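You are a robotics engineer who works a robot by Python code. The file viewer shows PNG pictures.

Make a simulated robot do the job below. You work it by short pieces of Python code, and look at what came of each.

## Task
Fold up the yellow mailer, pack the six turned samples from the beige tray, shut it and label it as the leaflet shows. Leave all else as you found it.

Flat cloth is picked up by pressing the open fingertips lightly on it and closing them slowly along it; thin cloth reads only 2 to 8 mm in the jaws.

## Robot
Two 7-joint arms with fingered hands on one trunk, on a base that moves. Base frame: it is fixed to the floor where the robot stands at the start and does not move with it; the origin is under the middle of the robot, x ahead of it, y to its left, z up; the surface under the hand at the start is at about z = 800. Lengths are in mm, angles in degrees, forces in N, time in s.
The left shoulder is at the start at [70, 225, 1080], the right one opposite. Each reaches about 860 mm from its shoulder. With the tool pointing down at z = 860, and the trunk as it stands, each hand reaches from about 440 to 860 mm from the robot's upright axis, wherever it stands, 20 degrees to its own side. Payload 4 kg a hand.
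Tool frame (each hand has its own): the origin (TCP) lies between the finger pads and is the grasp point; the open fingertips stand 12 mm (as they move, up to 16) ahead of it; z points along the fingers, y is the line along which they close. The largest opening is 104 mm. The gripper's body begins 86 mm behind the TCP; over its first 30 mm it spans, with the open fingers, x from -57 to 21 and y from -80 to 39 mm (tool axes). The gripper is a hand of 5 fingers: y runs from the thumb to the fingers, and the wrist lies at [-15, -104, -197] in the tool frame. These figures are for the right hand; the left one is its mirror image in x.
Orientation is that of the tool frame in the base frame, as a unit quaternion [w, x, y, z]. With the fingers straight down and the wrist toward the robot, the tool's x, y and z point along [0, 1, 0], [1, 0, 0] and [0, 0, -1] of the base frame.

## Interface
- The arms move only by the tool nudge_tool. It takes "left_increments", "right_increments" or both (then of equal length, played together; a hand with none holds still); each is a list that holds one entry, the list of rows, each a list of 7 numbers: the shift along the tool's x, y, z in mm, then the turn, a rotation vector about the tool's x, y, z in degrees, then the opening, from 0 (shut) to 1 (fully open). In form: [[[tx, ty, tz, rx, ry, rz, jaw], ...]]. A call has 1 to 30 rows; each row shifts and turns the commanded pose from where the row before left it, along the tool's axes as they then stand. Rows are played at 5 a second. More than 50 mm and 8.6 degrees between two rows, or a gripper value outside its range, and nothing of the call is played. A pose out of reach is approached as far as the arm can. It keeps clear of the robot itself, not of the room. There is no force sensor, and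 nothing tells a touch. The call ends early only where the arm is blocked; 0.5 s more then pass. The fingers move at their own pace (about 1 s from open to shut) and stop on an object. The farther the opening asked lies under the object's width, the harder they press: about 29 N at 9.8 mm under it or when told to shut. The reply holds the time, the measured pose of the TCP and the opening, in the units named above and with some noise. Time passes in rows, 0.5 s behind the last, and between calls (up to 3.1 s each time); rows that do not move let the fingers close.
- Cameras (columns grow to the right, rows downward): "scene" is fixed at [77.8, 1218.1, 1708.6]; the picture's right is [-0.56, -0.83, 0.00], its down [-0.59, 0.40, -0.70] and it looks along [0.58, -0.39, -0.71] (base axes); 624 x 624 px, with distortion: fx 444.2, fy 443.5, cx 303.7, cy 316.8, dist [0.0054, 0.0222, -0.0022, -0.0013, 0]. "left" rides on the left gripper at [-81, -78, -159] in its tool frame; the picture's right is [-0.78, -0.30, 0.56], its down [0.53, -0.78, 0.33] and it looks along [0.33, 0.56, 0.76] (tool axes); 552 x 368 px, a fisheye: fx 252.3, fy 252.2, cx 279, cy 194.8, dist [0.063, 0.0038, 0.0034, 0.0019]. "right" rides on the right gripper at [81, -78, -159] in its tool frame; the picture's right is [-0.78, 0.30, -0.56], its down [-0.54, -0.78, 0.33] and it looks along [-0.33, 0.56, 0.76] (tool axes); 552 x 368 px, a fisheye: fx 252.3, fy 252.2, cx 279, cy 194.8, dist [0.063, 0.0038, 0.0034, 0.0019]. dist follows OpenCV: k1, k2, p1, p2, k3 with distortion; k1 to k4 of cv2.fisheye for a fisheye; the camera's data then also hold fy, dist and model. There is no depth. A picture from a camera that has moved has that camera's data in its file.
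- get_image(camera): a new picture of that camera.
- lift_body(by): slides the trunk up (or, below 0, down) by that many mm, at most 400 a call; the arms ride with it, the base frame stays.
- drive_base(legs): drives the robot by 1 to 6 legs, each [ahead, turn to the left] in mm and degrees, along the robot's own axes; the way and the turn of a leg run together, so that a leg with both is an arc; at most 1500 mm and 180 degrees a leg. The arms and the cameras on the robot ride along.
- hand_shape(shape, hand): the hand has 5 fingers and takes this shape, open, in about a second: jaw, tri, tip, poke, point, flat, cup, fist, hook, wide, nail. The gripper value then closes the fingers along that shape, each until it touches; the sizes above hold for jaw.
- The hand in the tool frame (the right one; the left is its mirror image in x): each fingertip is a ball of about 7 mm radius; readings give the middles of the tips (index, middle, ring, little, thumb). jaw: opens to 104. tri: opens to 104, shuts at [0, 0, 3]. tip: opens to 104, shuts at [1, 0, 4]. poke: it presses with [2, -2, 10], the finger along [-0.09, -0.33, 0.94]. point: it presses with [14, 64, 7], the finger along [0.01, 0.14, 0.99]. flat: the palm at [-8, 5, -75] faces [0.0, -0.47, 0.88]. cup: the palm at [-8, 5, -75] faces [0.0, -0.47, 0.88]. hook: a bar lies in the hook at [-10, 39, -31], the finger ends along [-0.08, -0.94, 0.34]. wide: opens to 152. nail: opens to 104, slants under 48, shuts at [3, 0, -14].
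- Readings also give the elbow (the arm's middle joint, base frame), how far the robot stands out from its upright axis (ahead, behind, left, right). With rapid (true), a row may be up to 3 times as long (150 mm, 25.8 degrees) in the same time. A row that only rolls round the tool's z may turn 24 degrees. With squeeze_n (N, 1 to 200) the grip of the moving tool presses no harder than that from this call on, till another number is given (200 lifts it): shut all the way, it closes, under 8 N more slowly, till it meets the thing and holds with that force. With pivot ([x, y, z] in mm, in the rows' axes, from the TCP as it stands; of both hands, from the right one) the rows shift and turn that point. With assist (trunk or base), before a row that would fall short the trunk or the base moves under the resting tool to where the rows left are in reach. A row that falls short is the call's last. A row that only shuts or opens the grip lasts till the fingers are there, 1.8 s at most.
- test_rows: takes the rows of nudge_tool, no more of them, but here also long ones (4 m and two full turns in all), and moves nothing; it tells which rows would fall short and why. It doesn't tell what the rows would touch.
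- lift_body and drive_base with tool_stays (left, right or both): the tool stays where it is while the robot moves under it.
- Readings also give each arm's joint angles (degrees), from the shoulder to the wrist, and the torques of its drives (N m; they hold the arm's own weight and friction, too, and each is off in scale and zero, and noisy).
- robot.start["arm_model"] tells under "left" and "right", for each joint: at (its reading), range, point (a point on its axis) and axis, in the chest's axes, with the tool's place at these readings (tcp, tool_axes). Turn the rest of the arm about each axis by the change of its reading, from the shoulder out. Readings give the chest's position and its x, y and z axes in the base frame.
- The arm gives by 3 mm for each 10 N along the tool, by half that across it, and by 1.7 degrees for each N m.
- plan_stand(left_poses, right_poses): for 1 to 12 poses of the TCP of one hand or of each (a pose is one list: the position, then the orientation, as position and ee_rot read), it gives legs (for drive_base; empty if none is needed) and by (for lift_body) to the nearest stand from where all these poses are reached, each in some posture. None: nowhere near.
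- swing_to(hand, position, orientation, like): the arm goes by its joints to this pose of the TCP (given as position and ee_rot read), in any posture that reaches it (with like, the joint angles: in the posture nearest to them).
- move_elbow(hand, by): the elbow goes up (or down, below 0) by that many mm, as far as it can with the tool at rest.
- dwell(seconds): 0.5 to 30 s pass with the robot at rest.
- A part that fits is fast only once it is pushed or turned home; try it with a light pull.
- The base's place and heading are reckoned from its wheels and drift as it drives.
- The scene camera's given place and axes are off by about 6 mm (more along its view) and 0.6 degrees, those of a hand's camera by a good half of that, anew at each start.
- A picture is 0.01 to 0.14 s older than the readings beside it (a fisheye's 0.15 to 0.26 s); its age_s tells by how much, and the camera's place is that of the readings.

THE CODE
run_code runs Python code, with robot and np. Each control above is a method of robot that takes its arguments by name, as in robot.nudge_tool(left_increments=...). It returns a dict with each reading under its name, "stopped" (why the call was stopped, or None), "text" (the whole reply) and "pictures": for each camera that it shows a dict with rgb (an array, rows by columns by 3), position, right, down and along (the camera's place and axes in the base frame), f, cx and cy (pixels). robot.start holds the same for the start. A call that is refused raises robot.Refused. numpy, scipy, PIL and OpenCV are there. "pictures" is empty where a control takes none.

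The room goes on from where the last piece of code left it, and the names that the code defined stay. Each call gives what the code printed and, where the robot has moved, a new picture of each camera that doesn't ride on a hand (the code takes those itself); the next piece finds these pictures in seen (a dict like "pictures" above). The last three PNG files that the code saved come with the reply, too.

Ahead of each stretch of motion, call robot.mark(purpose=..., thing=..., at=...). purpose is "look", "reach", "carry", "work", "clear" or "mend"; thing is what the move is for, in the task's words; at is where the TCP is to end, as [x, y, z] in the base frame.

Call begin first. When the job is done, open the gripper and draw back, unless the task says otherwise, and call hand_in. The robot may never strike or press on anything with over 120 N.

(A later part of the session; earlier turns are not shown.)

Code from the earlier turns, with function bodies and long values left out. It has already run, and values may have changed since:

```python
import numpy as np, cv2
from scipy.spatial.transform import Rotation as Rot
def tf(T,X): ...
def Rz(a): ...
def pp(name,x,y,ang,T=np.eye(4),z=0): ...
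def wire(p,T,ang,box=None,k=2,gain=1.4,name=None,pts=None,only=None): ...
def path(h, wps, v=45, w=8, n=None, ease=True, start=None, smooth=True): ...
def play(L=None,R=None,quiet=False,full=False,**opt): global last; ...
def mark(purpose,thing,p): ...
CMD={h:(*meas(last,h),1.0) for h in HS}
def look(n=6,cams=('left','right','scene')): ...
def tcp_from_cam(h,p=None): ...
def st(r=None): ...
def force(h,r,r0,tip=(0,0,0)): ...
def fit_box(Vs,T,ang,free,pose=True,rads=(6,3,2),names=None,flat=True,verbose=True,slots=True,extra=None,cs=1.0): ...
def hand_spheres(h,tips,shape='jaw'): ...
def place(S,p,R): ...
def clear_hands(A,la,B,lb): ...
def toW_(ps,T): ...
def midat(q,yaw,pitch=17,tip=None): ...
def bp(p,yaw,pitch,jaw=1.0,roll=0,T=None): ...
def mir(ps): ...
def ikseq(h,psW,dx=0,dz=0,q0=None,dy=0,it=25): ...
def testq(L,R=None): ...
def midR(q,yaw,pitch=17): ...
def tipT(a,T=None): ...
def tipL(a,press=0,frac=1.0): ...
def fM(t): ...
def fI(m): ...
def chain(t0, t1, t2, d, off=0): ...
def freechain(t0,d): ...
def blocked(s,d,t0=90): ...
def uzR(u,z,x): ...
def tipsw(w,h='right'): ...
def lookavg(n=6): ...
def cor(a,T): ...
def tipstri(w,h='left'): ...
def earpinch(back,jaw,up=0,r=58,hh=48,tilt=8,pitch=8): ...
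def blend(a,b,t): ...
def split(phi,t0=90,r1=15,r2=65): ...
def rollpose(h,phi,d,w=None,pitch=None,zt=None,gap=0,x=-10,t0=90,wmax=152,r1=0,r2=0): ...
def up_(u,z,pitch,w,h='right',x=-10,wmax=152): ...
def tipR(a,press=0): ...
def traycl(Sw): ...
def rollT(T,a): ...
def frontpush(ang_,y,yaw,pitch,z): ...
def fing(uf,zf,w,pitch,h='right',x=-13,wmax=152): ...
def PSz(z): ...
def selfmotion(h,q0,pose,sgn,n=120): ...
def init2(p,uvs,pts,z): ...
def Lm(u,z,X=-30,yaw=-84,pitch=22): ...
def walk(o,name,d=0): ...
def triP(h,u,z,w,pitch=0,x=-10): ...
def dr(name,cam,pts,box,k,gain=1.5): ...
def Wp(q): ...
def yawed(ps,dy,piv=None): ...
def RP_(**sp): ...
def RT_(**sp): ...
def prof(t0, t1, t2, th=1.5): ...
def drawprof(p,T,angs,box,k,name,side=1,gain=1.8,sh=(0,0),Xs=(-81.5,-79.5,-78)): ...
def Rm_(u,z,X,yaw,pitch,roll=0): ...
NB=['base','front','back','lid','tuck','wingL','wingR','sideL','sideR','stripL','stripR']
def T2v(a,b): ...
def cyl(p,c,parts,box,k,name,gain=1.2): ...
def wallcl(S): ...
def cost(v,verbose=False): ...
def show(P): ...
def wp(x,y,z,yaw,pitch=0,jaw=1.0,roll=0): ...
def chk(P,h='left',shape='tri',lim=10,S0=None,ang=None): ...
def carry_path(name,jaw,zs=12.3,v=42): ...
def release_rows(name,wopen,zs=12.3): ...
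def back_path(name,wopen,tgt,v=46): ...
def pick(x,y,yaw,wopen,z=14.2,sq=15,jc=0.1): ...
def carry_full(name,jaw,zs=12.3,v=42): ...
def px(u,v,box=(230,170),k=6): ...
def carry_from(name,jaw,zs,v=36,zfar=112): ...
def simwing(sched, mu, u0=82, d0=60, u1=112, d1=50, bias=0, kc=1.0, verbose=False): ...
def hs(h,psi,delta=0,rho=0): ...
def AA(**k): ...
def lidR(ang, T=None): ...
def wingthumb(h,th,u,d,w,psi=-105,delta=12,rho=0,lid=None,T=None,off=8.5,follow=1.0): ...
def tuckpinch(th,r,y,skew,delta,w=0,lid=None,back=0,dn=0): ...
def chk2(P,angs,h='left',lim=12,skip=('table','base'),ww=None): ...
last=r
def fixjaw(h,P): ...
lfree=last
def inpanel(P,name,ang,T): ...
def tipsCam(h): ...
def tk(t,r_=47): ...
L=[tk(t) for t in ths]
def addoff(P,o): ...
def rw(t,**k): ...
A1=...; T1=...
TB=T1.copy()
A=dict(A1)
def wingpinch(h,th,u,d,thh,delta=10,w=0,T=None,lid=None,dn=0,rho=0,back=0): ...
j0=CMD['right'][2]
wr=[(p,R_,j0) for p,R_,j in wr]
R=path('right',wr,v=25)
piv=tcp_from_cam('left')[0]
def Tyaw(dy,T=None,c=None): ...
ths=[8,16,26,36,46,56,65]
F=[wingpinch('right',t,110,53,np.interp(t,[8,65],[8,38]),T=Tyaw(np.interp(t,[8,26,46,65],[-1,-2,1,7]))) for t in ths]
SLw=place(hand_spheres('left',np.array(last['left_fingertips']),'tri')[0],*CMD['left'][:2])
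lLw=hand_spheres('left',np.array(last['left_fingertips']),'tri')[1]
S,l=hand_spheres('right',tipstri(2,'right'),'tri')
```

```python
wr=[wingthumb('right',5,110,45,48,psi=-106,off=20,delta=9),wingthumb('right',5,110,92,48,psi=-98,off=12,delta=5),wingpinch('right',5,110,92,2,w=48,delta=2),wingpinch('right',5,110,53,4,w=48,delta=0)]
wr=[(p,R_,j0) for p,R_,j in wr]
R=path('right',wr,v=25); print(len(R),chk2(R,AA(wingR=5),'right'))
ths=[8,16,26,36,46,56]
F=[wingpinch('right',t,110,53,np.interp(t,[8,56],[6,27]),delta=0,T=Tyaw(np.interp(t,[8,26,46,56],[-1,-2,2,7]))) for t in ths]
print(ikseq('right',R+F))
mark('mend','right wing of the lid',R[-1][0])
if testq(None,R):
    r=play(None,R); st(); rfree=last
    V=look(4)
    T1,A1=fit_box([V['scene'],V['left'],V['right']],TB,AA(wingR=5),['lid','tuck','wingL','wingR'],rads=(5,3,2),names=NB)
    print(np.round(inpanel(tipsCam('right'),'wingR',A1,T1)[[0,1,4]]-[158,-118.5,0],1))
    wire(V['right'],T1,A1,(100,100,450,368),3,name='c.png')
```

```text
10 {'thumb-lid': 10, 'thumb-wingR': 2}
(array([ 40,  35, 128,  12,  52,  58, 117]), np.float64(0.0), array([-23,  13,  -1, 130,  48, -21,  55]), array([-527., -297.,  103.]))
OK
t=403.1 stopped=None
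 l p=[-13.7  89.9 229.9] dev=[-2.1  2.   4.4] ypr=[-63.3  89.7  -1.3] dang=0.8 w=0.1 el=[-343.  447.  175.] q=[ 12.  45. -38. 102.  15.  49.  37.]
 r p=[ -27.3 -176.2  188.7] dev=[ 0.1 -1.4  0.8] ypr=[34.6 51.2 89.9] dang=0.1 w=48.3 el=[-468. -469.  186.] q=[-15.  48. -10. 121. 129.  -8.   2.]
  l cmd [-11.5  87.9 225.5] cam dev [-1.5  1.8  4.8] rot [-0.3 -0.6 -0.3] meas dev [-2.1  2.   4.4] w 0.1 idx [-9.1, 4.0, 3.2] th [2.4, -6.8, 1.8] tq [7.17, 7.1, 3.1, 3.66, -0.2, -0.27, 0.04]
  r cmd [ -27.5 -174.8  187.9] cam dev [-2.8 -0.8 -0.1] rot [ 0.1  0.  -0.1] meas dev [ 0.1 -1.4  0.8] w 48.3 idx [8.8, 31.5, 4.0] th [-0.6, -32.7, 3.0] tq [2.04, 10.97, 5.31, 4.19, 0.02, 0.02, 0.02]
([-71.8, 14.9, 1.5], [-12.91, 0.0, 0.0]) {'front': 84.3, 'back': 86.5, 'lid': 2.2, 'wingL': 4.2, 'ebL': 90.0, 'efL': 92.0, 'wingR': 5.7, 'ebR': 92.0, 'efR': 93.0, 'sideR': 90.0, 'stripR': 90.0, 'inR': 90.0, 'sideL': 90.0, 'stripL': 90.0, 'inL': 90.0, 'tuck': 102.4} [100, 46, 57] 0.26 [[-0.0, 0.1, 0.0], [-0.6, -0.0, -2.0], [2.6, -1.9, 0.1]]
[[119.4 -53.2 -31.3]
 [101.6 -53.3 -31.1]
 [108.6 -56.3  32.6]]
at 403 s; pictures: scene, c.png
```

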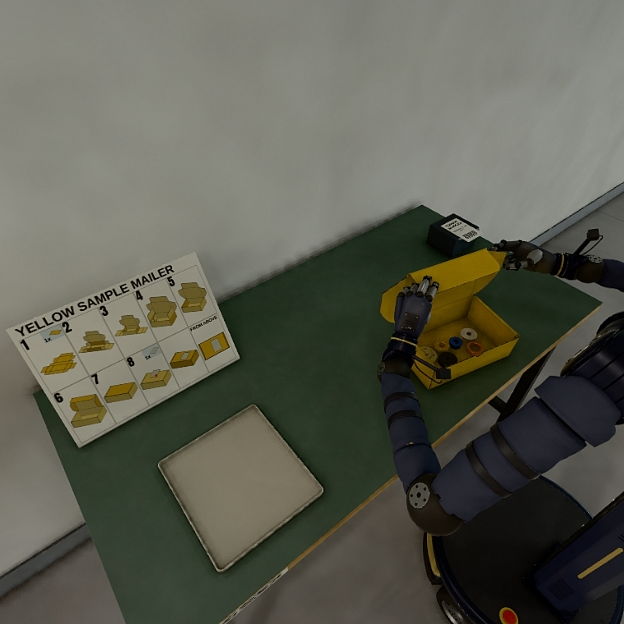

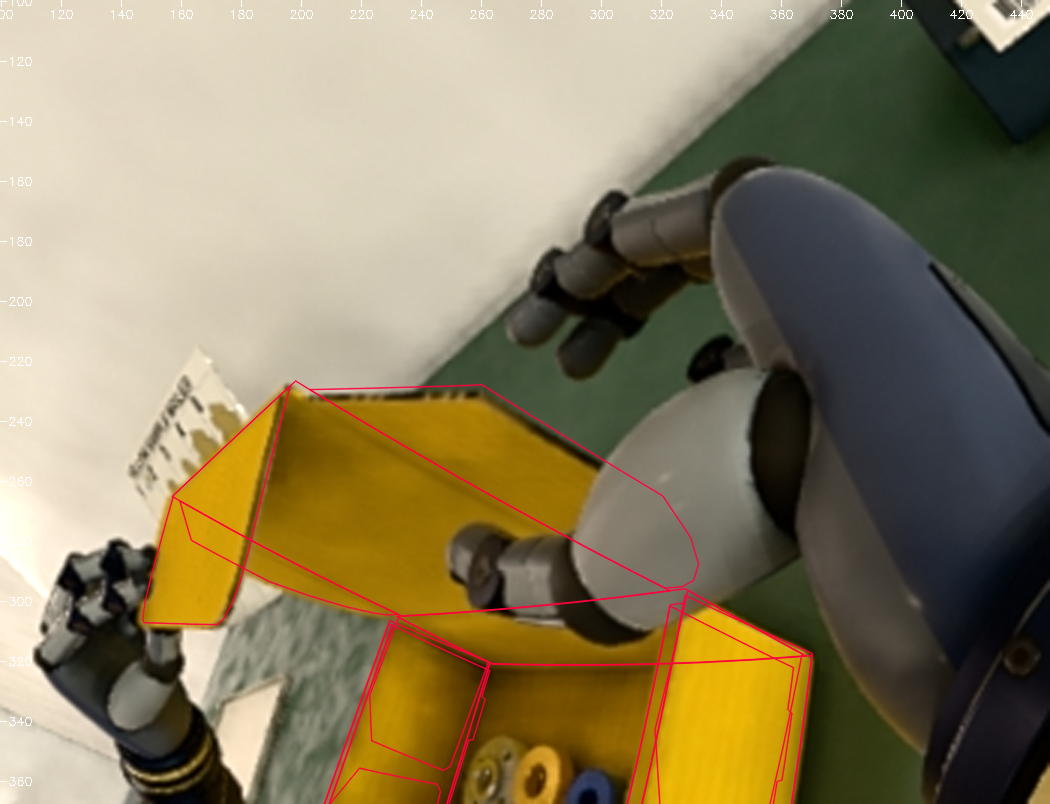

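```python
TB=T1.copy(); A=dict(A1); A['tuck']=100
piv=tcp_from_cam('left')[0]
def wpR(t,yw,thh,bias,d=53,u=110):
    T=Tyaw(yw); p,R_,j=wingpinch('right',t,u,d,thh,delta=0,T=T); return (p+T[:3,:3]@np.array([0,bias,0]),R_,j)
r=play(None,[wpR(6,0,5,0)],squeeze_n=15); print(last['right_gripper_width'],last['right_fingertips'])
mark('work','right wing of the lid',wpR(56,7,27,5)[0])
R=[wpR(*a) for a in [(12,-0.3,9,2),(19,-0.5,13,4),(27,-0.5,17,6),(35,0,20,6),(43,1,23,6)]]
r=play(None,R); st()
V=look(4)
T1,A1=fit_box([V['scene'],V['left'],V['right']],TB,AA(wingR=38),['lid','tuck','wingL','wingR'],rads=(10,5,2),names=NB)
print(np.round(inpanel(tipsCam('right'),'wingR',A1,T1)[[0,1,4]]-[158,-118.5,0],1))
wire(V['right'],T1,A1,(100,100,450,368),3,name='c.png'); wire(V['scene'],T1,A1,(350,190,570,400),4,name='b.png')
```

```text
t=403.9 stopped=None
 l p=[-11.5  91.1 230.7] dev=[0.1 3.2 5.2] ypr=[-63.4  89.7  -1.4] dang=0.7 w=0.0 el=[-343.  447.  175.] q=[ 12.  45. -38. 102.  15.  49.  37.]
 r p=[ -30.7 -174.1  188.2] dev=[-0.7 -0.5  0.2] ypr=[34.1 51.7 89.9] dang=0.3 w=29.5 el=[-468. -469.  189.] q=[-16.  48. -10. 122. 128.  -6.   2.]
29.5 [[9.3, 19.8, 4.3], [-8.7, 22.5, 3.8], [-24.6, -7.2, -53.9], [-35.3, -8.4, -62.7], [1.4, -23.2, 2.4]]
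t=405.6 stopped=None
 l p=[-11.4  91.  230.8] dev=[0.1 3.1 5.3] ypr=[-63.1  89.7  -1.2] dang=0.8 w=0.6 el=[-345.  448.  173.] q=[ 12.  45. -38. 103.  15.  49.  37.]
 r p=[ -54.4 -153.   190.2] dev=[-2.3 -5.4  1.5] ypr=[-38.1  -3.   89.6] dang=0.4 w=1.3 el=[-489. -455.  175.] q=[-20.  45. -22. 134. 126.  24.  -8.]
  l cmd [-11.5  87.9 225.5] cam dev [-0.1  1.   4.1] rot [-0.2 -0.6 -0.1] meas dev [0.1 3.1 5.3] w 0.6 idx [-8.2, 4.1, 1.9] th [1.4, -7.0, 2.5] tq [7.17, 6.61, 2.33, 4.56, -0.36, -0.34, 0.07]
  r cmd [ -52.1 -147.6  188.7] cam dev [-3.4 -5.5 -1.3] rot [-0.3  0.5 -0.1] meas dev [-2.3 -5.4  1.5] w 1.3 idx [8.5, 7.6, 3.5] th [-0.1, -6.4, 1.6] tq [1.13, 7.26, 2.53, 5.58, -0.52, -1.28, -0.04]
([-71.8, 14.9, 1.5], [-12.6, 0.0, 0.0]) {'front': 84.3, 'back': 86.5, 'lid': 2.7, 'wingL': 2.2, 'ebL': 90.0, 'efL': 92.0, 'wingR': 37.7, 'ebR': 92.0, 'efR': 93.0, 'sideR': 90.0, 'stripR': 90.0, 'inR': 90.0, 'sideL': 90.0, 'stripL': 90.0, 'inL': 90.0, 'tuck': 100.9} [103, 36, 54] 0.3 [[-0.1, 0.1, 0.0], [0.3, -0.7, -1.3], [1.2, -2.6, 0.5]]
[[117.6 -49.2  -4.1]
 [ 99.3 -49.2  -5.1]
 [108.8 -54.8   8.8]]
at 406 s; pictures: scene, c.png, b.png
```

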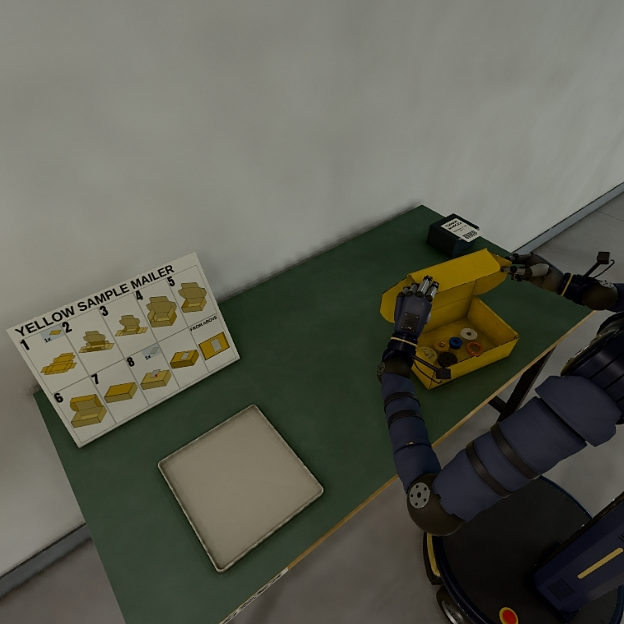

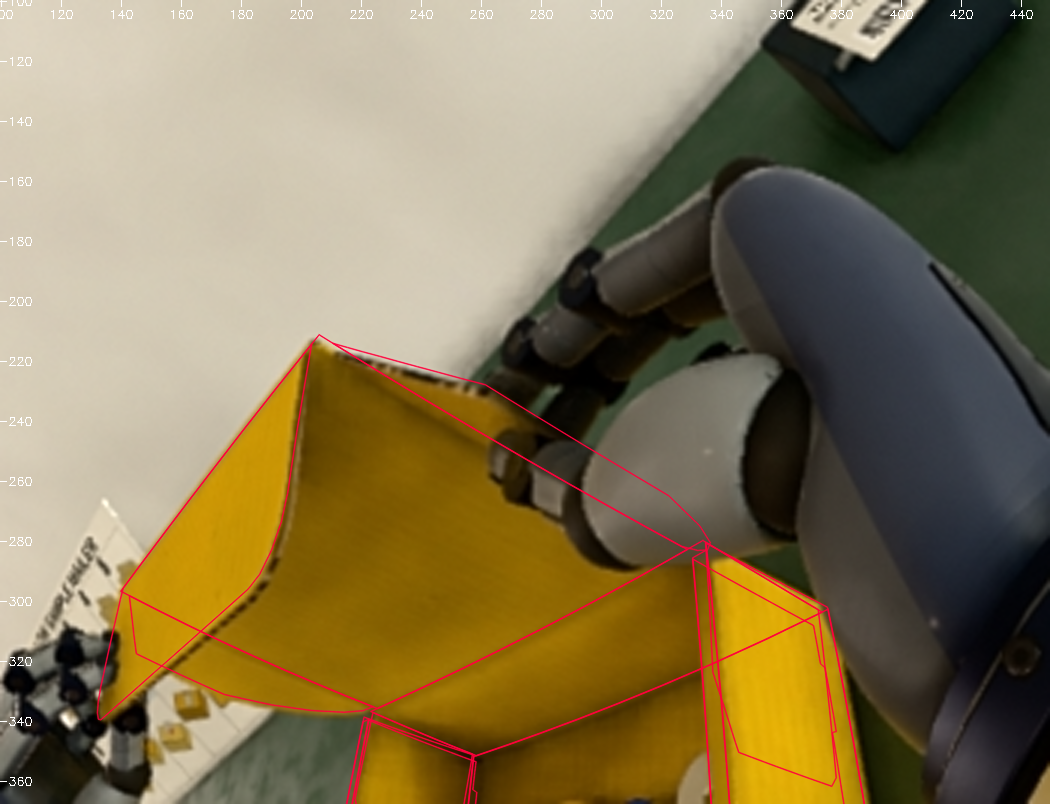

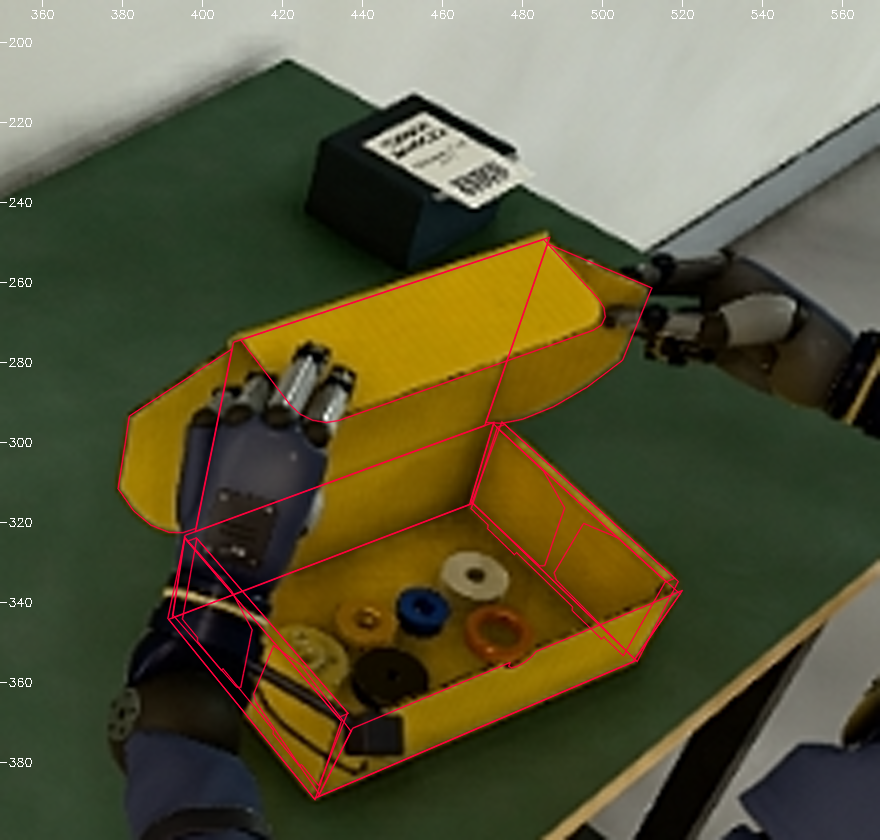

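```python
VLAB3=V
R=[wpR(*a,d=52) for a in [(48,2.5,26,6),(53,5,30,6),(58,8,34,6),(63,11,38,6),(67,13.5,41,6)]]
print(ikseq('right',R))
if testq(None,R):
    r=play(None,R); st()
    V=look(4)
    T1,A1=fit_box([V['scene'],V['left'],V['right']],Tyaw(12.5),AA(wingR=64),['lid','tuck','wingL','wingR'],rads=(10,5,2),names=NB)
    print(np.round(inpanel(tipsCam('right'),'wingR',A1,T1)[[0,1,4]]-[158,-118.5,0],1))
    wire(V['right'],T1,A1,(100,100,450,368),3,name='c.png'); wire(V['scene'],T1,A1,(350,190,570,400),4,name='b.png')
```

```text
(array([ 55,  73,  96,  11,  38,  68, 171]), np.float64(0.0), array([  8,  51, -51, 130, 126,  47,   0]), array([-386., -476.,  189.]))
OK
t=407.0 stopped=None
 l p=[-11.4  91.2 230.4] dev=[0.2 3.3 4.9] ypr=[-63.   89.7  -1. ] dang=1.0 w=0.1 el=[-344.  445.  172.] q=[ 12.  45. -37. 103.  15.  49.  36.]
 r p=[ -13.6 -136.8  187.6] dev=[-1.  -5.3 -1.3] ypr=[-75.8 -34.7  89.4] dang=0.9 w=0.7 el=[-449. -426.  145.] q=[ -9.  39. -31. 130. 132.  34. -17.]
  l cmd [-11.5  87.9 225.5] cam dev [0.8 3.5 3.9] rot [-0.2 -0.9  0.2] meas dev [0.2 3.3 4.9] w 0.1 idx [-9.8, 4.5, 4.0] th [0.4, -7.0, 3.3] tq [5.78, 5.63, 0.8, 4.38, -0.8, -0.51, 0.25]
  r cmd [ -12.6 -131.6  188.9] cam dev [-2.  -5.3 -4. ] rot [-0.3  0.7 -0.6] meas dev [-1.  -5.3 -1.3] w 0.7 idx [8.5, 7.6, 3.5] th [-0.2, -6.6, 2.7] tq [3.56, 5.62, 2.29, 6.58, -0.61, -1.59, -0.02]
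([-49.5, 6.3, 1.5], [-0.36, 0.0, 0.0]) {'front': 84.3, 'back': 86.5, 'lid': 3.5, 'wingL': 5.3, 'ebL': 90.0, 'efL': 92.0, 'wingR': 62.3, 'ebR': 92.0, 'efR': 93.0, 'sideR': 90.0, 'stripR': 90.0, 'inR': 90.0, 'sideL': 90.0, 'stripL': 90.0, 'inL': 90.0, 'tuck': 99.8} [96, 39, 28] 0.24 [[0.0, 0.1, -0.0], [-0.9, -0.6, 0.4], [-0.2, -2.8, 0.8]]
[[115.5 -49.8  -4. ]
 [ 98.3 -50.5  -4.5]
 [106.9 -55.9   8.9]]
at 407 s; pictures: scene, c.png, b.png
```

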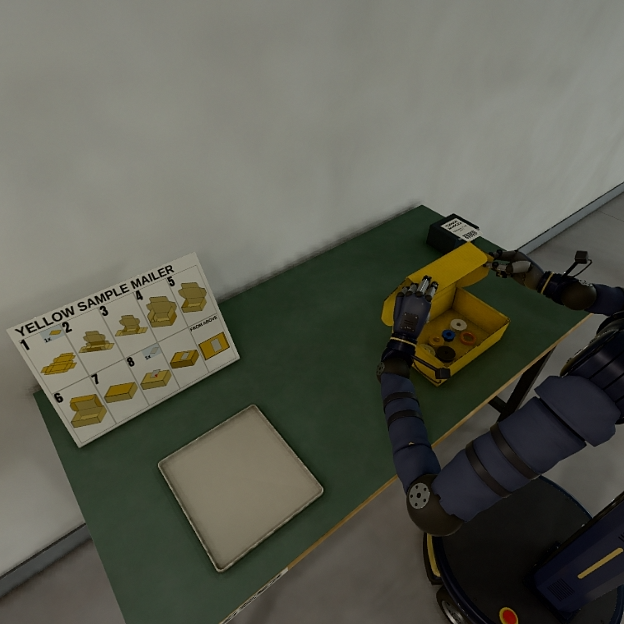

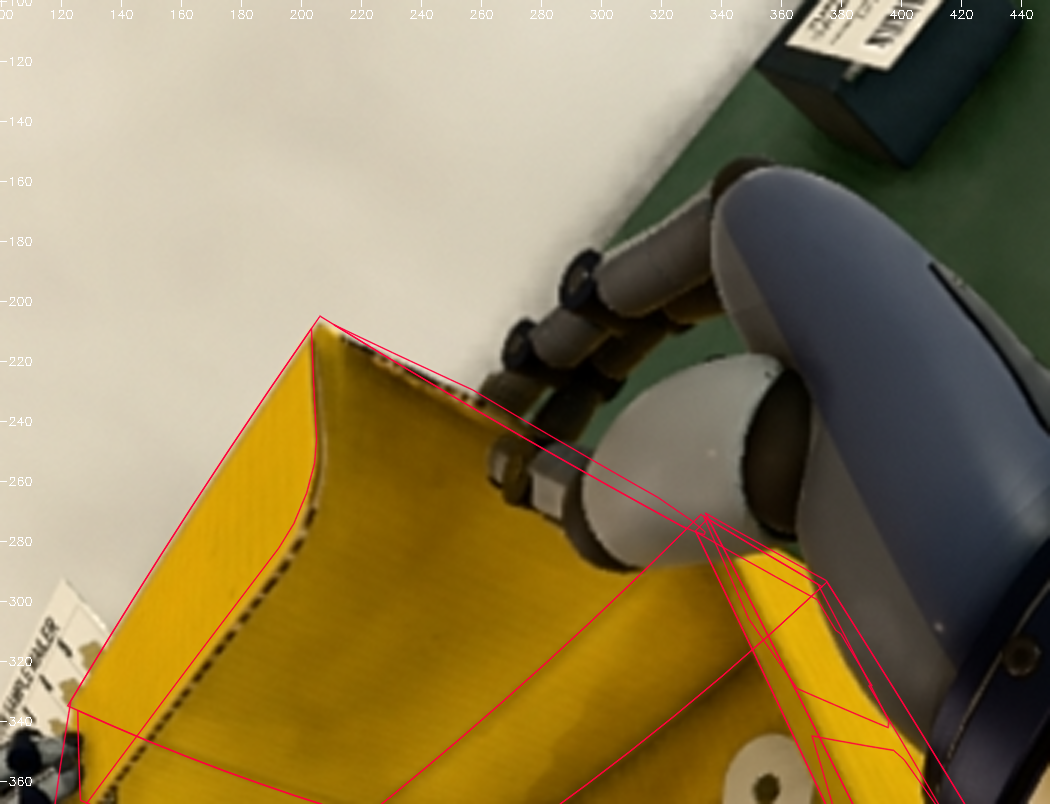

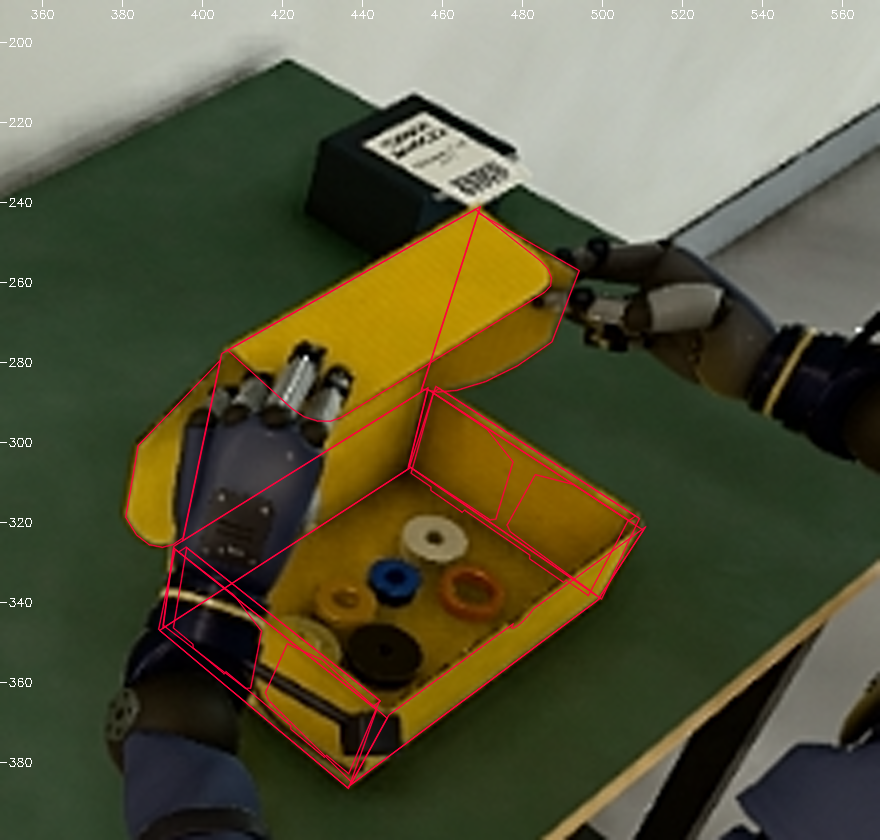

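```python
TB=T1.copy(); TB[1,3]-=2.5; A=dict(A1); A['lid']=3.0
pl,Rl,_=CMD['left']
Ar=AA(tuck=68,wingR=44,wingL=4)
def slerpR(Ra,Rb_,f): return Rot.from_rotvec(f*Rot.from_matrix(Rb_@Ra.T).as_rotvec()).as_matrix()@Ra
end=wingpinch('left',4,110,54,4,delta=0,w=48)
out=wingpinch('left',4,110,96,4,delta=0,w=48,dn=8)
w0=(pl+[0,0,10],Rl,56/104)
w1=(pl+[0,0,12]-Rl[:,2]*50,slerpR(Rl,end[1],0.1),56/104)
w2=(tf(TB,np.array([45,205,212.])),slerpR(Rl,end[1],0.6),48/104)
L=[(pl+[0,0,5],Rl,0.2),(pl+[0,0,9],Rl,0.4),w0]+path('left',[w1,w2,out,end],v=30,start=w0)
print(len(L),chk2(L[3:],Ar),ikseq('left',L))
Rr=[wingpinch('right',t,108,52,41,delta=0) for t in (58,50,44)]
print([np.round(p-CMD['right'][0],1) for p,_,_ in Rr]); testq(L,Rr+[Rr[-1]]*(len(L)-3))
```

```text
19 {'middle-tuck': 4, 'index-tuck': 1} (array([ 69,  68,  71,  34, 123,  67,  51]), np.float64(0.0), array([ 44,  70, -76, 103,  41,  28, 113]), array([-313.,  522.,  314.]))
[array([  3.1, -13.3,  -2.7]), array([  7.3, -19.2,  -2.7]), array([ 11. , -23.2,  -2.7])]
OK
at 407 s; pictures: scene
```

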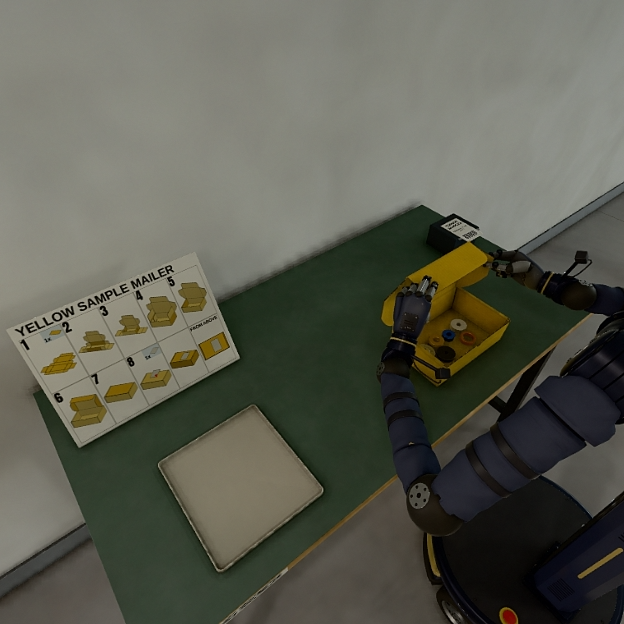

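```python
w0=(pl+[0,0,14],Rl,60/104)
w1=(pl+[0,0,18]-Rl[:,2]*50,slerpR(Rl,end[1],0.1),60/104)
L=[CMD['left'],(pl+[0,0,3],Rl,0.0),(pl+[0,0,8],Rl,0.2),(pl+[0,0,12],Rl,0.4),w0]+path('left',[w1,w2,out,end],v=30,start=w0)
Rr=[wingpinch('right',t,110,52,41,delta=0) for t in (61,52,44)]
L=fixjaw('left',L); print(chk2(L[5:],Ar))
mark('reach','left wing of the lid',end[0])
r=play(L,Rr+[Rr[-1]]*(len(L)-3)); st(); lfree=last; rfree=last
V=look(4)
T1,A1=fit_box([V['scene'],V['left'],V['right']],TB,Ar,['lid','tuck','wingL','wingR'],rads=(10,5,2),names=NB)
print(np.round(inpanel(tipsCam('right'),'wingR',A1,T1)[[0,1,4]]-[158,-118.5,0],1)); print(np.round(inpanel(tipsCam('left'),'wingL',A1,T1)[[0,1,4]]-[158,118.5,0],1))
wire(V['left'],T1,A1,(100,100,500,368),3,name='a.png'); wire(V['scene'],T1,A1,(330,190,570,400),4,name='b.png')
```

```text
{'index-tuck': 7, 'middle-tuck': 11}
t=411.6 stopped=None
 l p=[ 35.6 179.2 189.7] dev=[0.8 0.3 1.8] ypr=[ 116.2 -112.7  -89.7] dang=0.3 w=48.6 el=[-325.  519.  290.] q=[ 29.  67. -57. 103.  25.  24. 126.]
 r p=[  -0.6 -158.4  187. ] dev=[ 1.  -3.6 -1.2] ypr=[-67.8 -26.5  89.8] dang=0.2 w=0.7 el=[-447. -439.  155.] q=[ -9.  41. -28. 129. 132.  32. -14.]
  l cmd [ 34.8 178.9 187.9] cam dev [ 1.8 -0.2  3. ] rot [-0.1  0.4 -0. ] meas dev [0.8 0.3 1.8] w 48.6 idx [-7.5, 31.6, 4.5] th [0.0, -31.9, 3.4] tq [10.18, 10.19, 6.94, 4.07, 0.33, 0.93, -0.01]
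  r cmd [  -1.6 -154.8  188.2] cam dev [-1.6 -1.8 -0.9] rot [-0.1  0.2  0. ] meas dev [ 1.  -3.6 -1.2] w 0.7 idx [8.6, 7.0, 4.4] th [-0.3, -4.6, 1.6] tq [2.73, 7.74, 4.47, 5.05, -0.6, -0.55, 0.04]
([-51.7, 4.2, 1.5], [-1.47, 0.0, 0.0]) {'front': 84.3, 'back': 86.5, 'lid': 2.1, 'wingL': 4.7, 'ebL': 90.0, 'efL': 92.0, 'wingR': 38.2, 'ebR': 92.0, 'efR': 93.0, 'sideR': 90.0, 'stripR': 90.0, 'inR': 90.0, 'sideL': 90.0, 'stripL': 90.0, 'inL': 90.0, 'tuck': 77.9} [90, 59, 17] 0.25 [[-0.0, 0.2, 0.0], [-1.3, 0.8, -0.2], [0.2, -3.2, 0.5]]
[[117.4 -50.5  -3.9]
 [ 99.5 -51.2  -5.7]
 [108.2 -52.9   7.6]]
[[121.   54.1 -31.1]
 [105.5  54.9 -30.7]
 [112.3  54.8  32.3]]
at 412 s; pictures: scene, a.png, b.png
```

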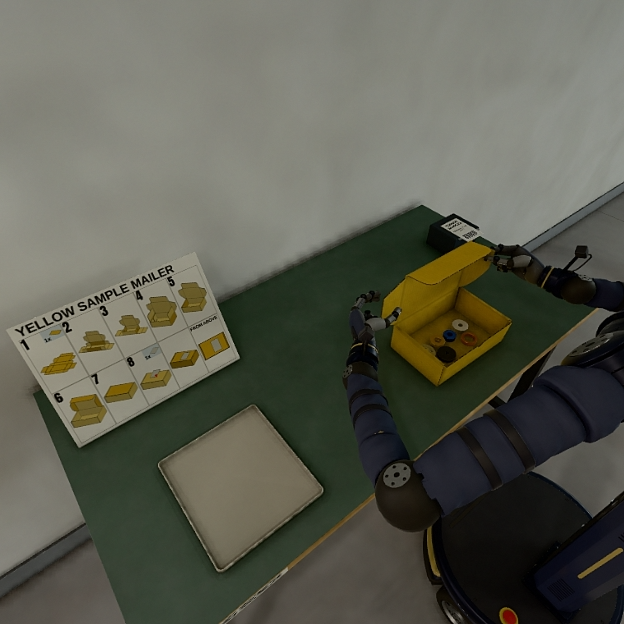

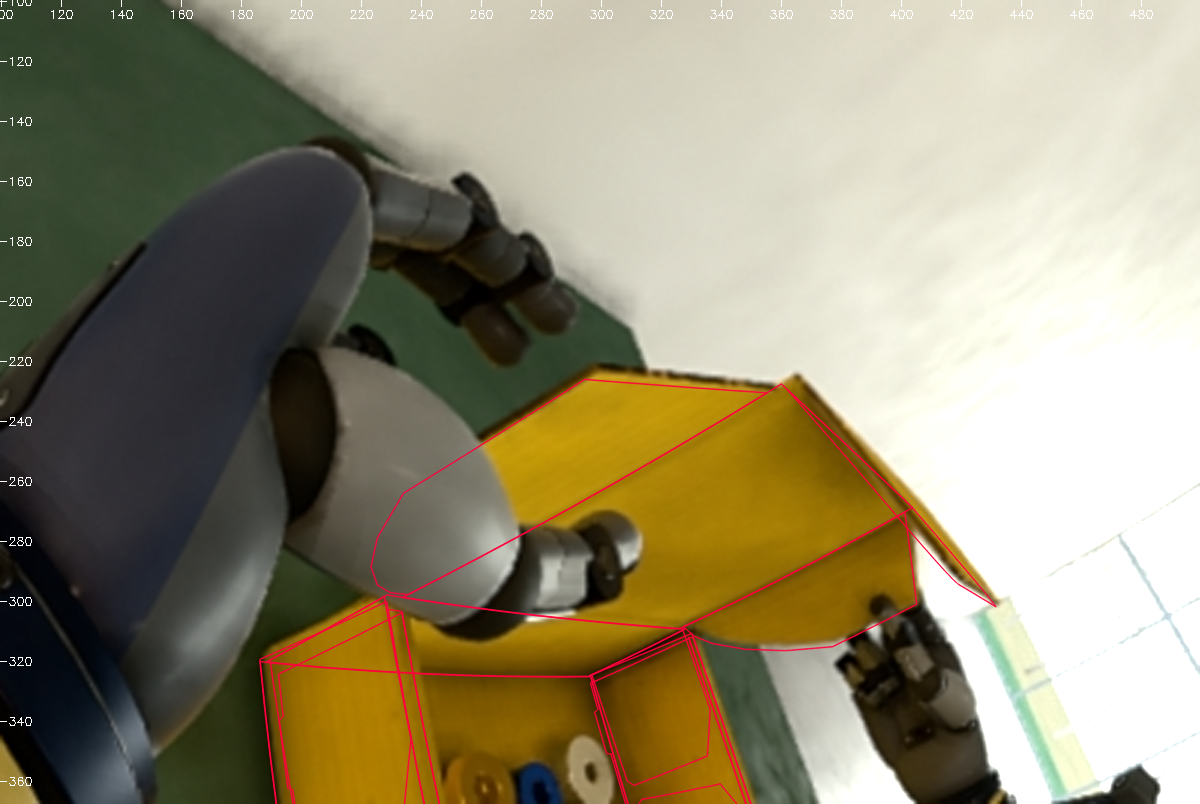

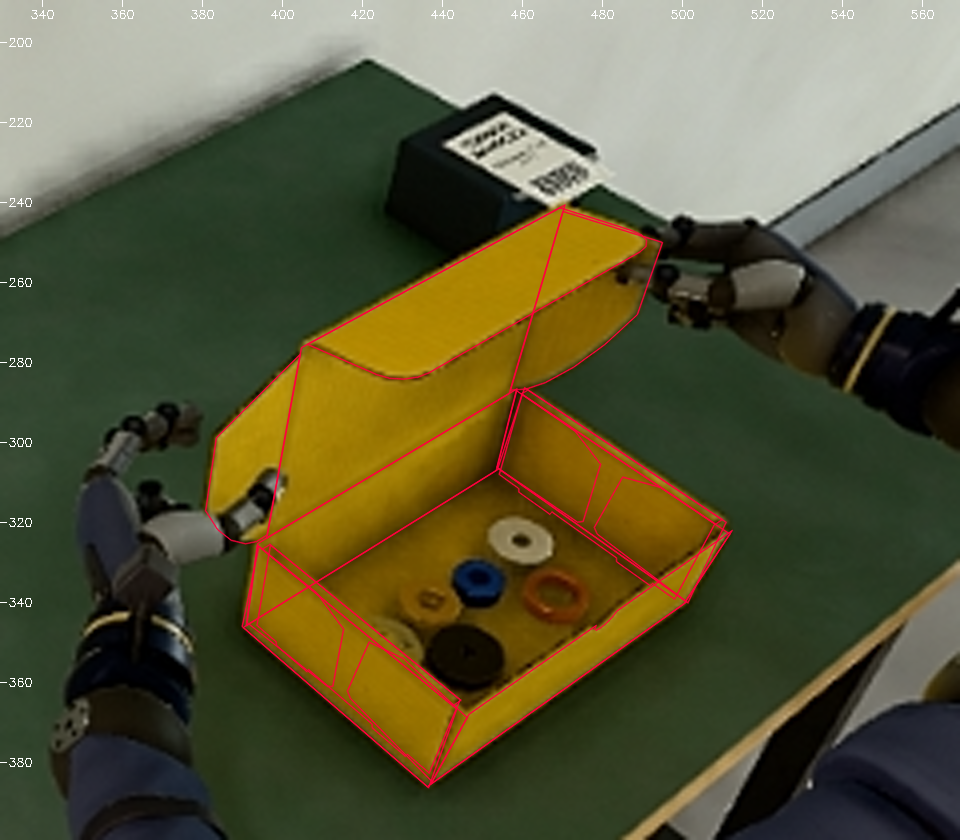

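```python
TB=T1.copy(); TB[1,3]-=1.0; A=dict(A1)
def wpS(h,t,thh,bias,fwd=0,d=52,u=110,w=0):
    s=1 if h=='left' else -1; p,R_,j=wingpinch(h,t,u,d,thh,delta=0,w=w); return (p+TB[:3,:3]@np.array([-fwd,-s*bias,0]),R_,j)
print(np.round(wpS('right',41,41,2)[0]-CMD['right'][0],1), np.round(wpS('left',5,5,0,d=54)[0]-CMD['left'][0],1))
pl,Rl,_=CMD['left']
r=play([(pl,Rl,0.0)],None,squeeze_n=15); print(last['left_gripper_width'],last['left_fingertips'])
mark('work','left wing of the lid',wpS('left',65,42,5)[0])
L=[wpS('left',*a,d=53) for a in [(11,12,2,3),(18,20,4,4),(26,28,6,5),(34,34,7,4),(42,38,7,3)]]
R=[wpS('right',*a) for a in [(44,41,3),(47,41,3),(50,41,4),(52,41,4),(54,41,5)]]
if testq(L,R):
    r=play(L,R); st()
    V=look(4)
    T1,A1=fit_box([V['scene'],V['left'],V['right']],TB,AA(wingL=35,wingR=52),['lid','tuck','wingL','wingR'],rads=(10,5,2),names=NB)
    print(np.round(inpanel(tipsCam('right'),'wingR',A1,T1)[[0,1,4]]-[158,-118.5,0],1)); print(np.round(inpanel(tipsCam('left'),'wingL',A1,T1)[[0,1,4]]-[158,118.5,0],1))
    wire(V['left'],T1,A1,(100,100,500,368),3,name='a.png'); wire(V['scene'],T1,A1,(330,190,570,400),4,name='b.png')
```

```text
[-1.5 -1.4  0.5] [ 1.9 -2.4  0.1]
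t=413.9 stopped=None
 l p=[ 37.1 180.6 189.7] dev=[2.3 1.7 1.8] ypr=[ 108.1 -104.5  -89.6] dang=0.4 w=0.0 el=[-331.  518.  286.] q=[ 29.  67. -57. 103.  25.  24. 126.]
 r p=[  -0.7 -158.2  186.7] dev=[ 0.8 -3.4 -1.5] ypr=[-94.4 -53.   89.8] dang=0.2 w=1.7 el=[-447. -439.  155.] q=[ -9.  41. -28. 129. 132.  32. -14.]
0.0 [[-9.1, 2.0, 3.6], [9.3, 4.3, 2.9], [25.0, -7.8, -57.2], [36.2, -8.3, -63.2], [0.2, -9.5, 3.4]]
OK
t=415.4 stopped=None
 l p=[  1.4 158.8 191.2] dev=[0.7 3.4 2.5] ypr=[ -2.2  39.  -89.8] dang=0.3 w=0.0 el=[-495.  319.  102.] q=[-19.  17.  -2. 128.  26. -17.  81.]
 r p=[ -10.6 -149.   188.8] dev=[ 0.2 -4.7 -0. ] ypr=[-42.    0.8  89.6] dang=0.5 w=2.1 el=[-452. -431.  147.] q=[-10.  39. -29. 130. 131.  34. -16.]
  l cmd [  0.7 155.3 188.7] cam dev [0.2 3.3 1.9] rot [0.1 0.1 0.3] meas dev [0.7 3.4 2.5] w 0.0 idx [-9.1, 3.9, 3.9] th [-0.4, -9.3, 3.4] tq [4.82, 2.24, -0.38, 8.16, 0.19, 1.3, -0.03]
  r cmd [ -10.8 -144.3  188.8] cam dev [-0.2 -4.3 -1. ] rot [-0.3  0.3 -0.3] meas dev [ 0.2 -4.7 -0. ] w 2.1 idx [9.5, 5.6, 2.7] th [-0.3, -7.8, 2.6] tq [2.03, 6.43, 2.45, 5.56, -0.56, -1.31, -0.03]
([-51.3, -13.9, 1.5], [1.03, 0.0, 0.0]) {'front': 84.3, 'back': 86.5, 'lid': 0.6, 'wingL': 40.7, 'ebL': 90.0, 'efL': 92.0, 'wingR': 73.1, 'ebR': 92.0, 'efR': 93.0, 'sideR': 90.0, 'stripR': 90.0, 'inR': 90.0, 'sideL': 90.0, 'stripL': 90.0, 'inL': 90.0, 'tuck': 80.4} [82, 27, 5] 0.16 [[-0.0, -0.0, -0.0], [-1.6, 1.8, 0.0], [-0.2, -0.6, 0.1]]
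[[117.2 -51.6  -4. ]
 [ 97.8 -49.7  -5.1]
 [107.  -57.8   7.4]]
[[120.4  60.1 -10.2]
 [101.1  60.9 -10.5]
 [111.2  61.5   2.6]]
at 415 s; pictures: scene, a.png, b.png
```

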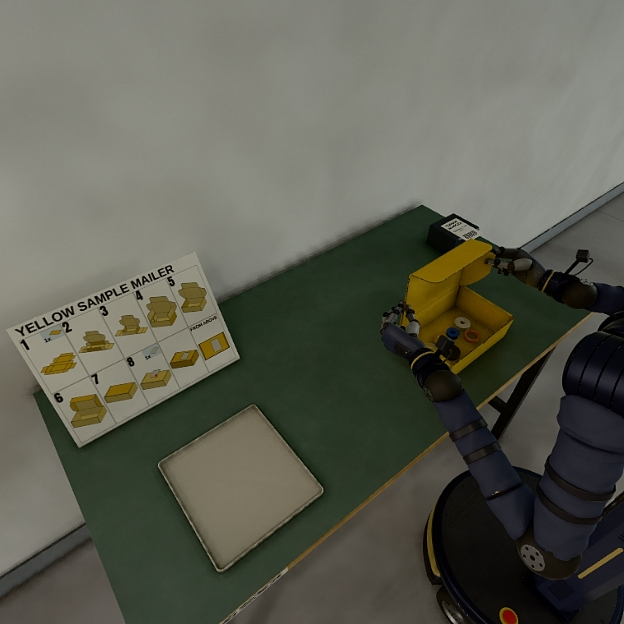

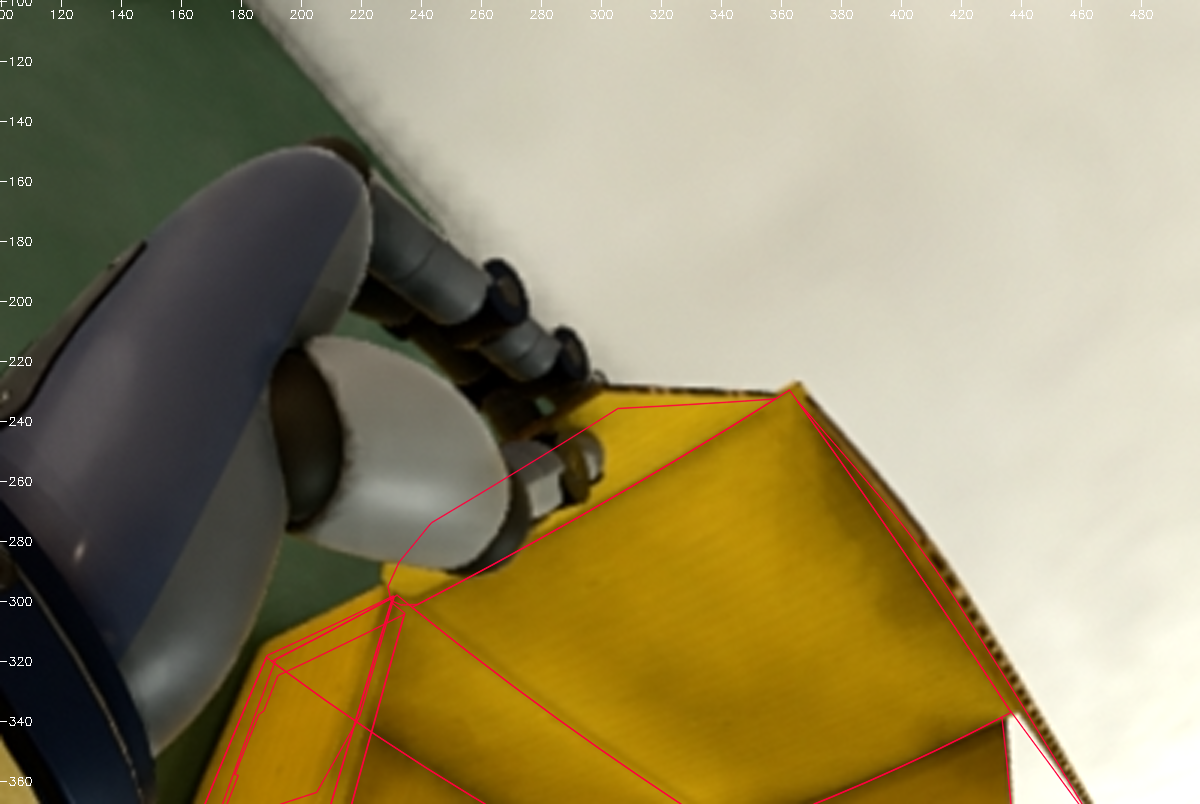

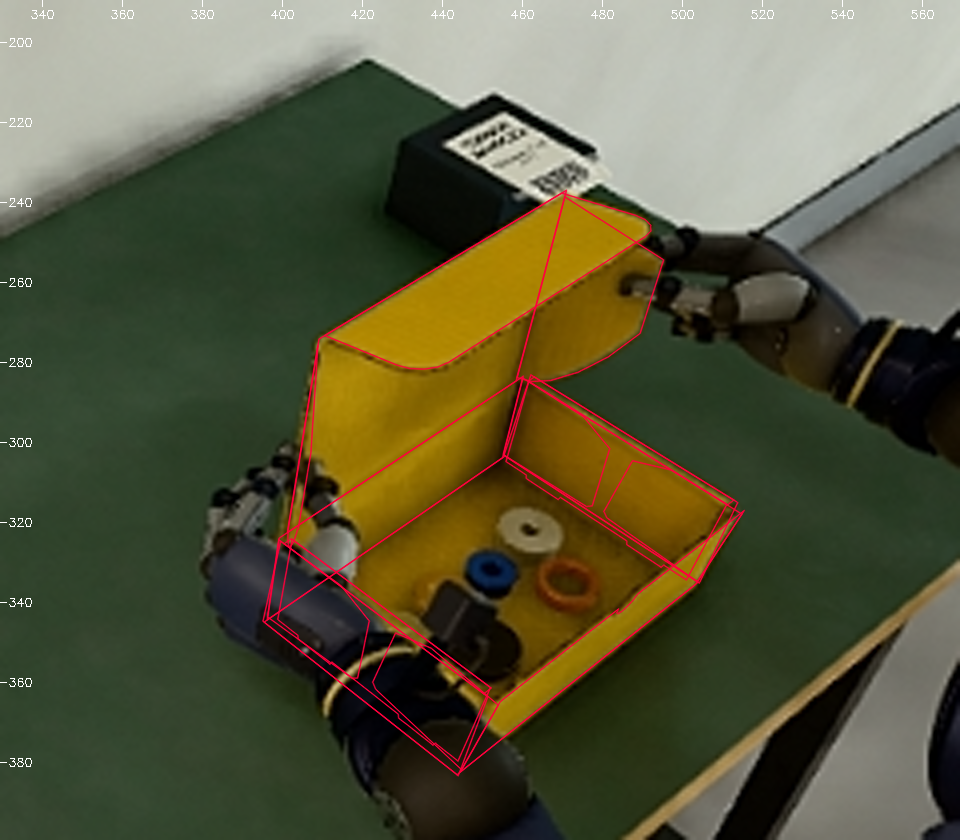

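```python
TB=T1.copy(); A=dict(A1); A['lid']=1.5
print(np.round(wpS('left',37,38,3.5,d=60.5)[0]-CMD['left'][0],1))
L=[wpS('left',*a,d=60) for a in [(45,40,4),(54,42,4.5),(63,44,5),(71,45,5),(76,46,5)]]
if testq(L):
    r=play(L); st()
    V=look(4)
    T1,A1=fit_box([V['scene'],V['left'],V['right']],TB,AA(wingL=74,wingR=76),['lid','tuck','wingL','wingR'],rads=(8,4,2),names=NB)
    print(np.round(inpanel(tipsCam('right'),'wingR',A1,T1)[[0,1,4]]-[158,-118.5,0],1)); print(np.round(inpanel(tipsCam('left'),'wingL',A1,T1)[[0,1,4]]-[158,118.5,0],1))
    wire(V['left'],T1,A1,(100,100,500,368),3,name='a.png'); wire(V['scene'],T1,A1,(330,190,570,400),4,name='b.png')
```

```text
[-3.3 -2.5  0.4]
OK
t=416.8 stopped=None
 l p=[-23.9 121.9 191.3] dev=[0.2 5.1 1.5] ypr=[ 43.8   4.4 -89.4] dang=1.3 w=0.0 el=[-542.  183.  108.] q=[-26.  -7.  -6. 133.   4. -18.  77.]
 r p=[ -10.3 -150.1  189. ] dev=[ 0.5 -5.8  0.2] ypr=[-31.9  11.4  89.6] dang=0.9 w=3.0 el=[-451. -430.  143.] q=[-10.  39. -29. 130. 130.  35. -15.]
  l cmd [-24.1 116.8 189.8] cam dev [1.  5.2 1.8] rot [0.5 0.5 1.1] meas dev [0.2 5.1 1.5] w 0.0 idx [-9.1, 3.9, 3.9] th [-0.4, -11.6, 3.3] tq [2.16, -2.25, -5.89, 7.56, 0.69, 1.07, -0.04]
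  r cmd [ -10.8 -144.3  188.8] cam dev [ 0.6 -6.6  0.3] rot [-0.2  0.3 -0.8] meas dev [ 0.5 -5.8  0.2] w 3.0 idx [9.5, 5.6, 2.7] th [0.8, -7.5, 3.4] tq [2.2, 5.55, 0.68, 5.64, -0.35, -1.82, -0.12]
([-53.3, -20.6, 1.5], [2.38, 0.0, 0.0]) {'front': 84.3, 'back': 86.5, 'lid': 0.5, 'wingL': 69.6, 'ebL': 90.0, 'efL': 92.0, 'wingR': 76.9, 'ebR': 92.0, 'efR': 93.0, 'sideR': 90.0, 'stripR': 90.0, 'inR': 90.0, 'sideL': 90.0, 'stripL': 90.0, 'inL': 90.0, 'tuck': 78.6} [71, 25, 7] 0.22 [[0.0, -0.0, 0.0], [-2.2, 0.6, 0.3], [-0.3, -0.2, -0.1]]
[[118.3 -51.2  -4.1]
 [ 99.5 -49.   -7.1]
 [109.2 -57.    7.3]]
[[120.3  55.7  -3.6]
 [101.2  56.2  -4.8]
 [111.   62.2  10.1]]
at 417 s; pictures: scene, a.png, b.png
```

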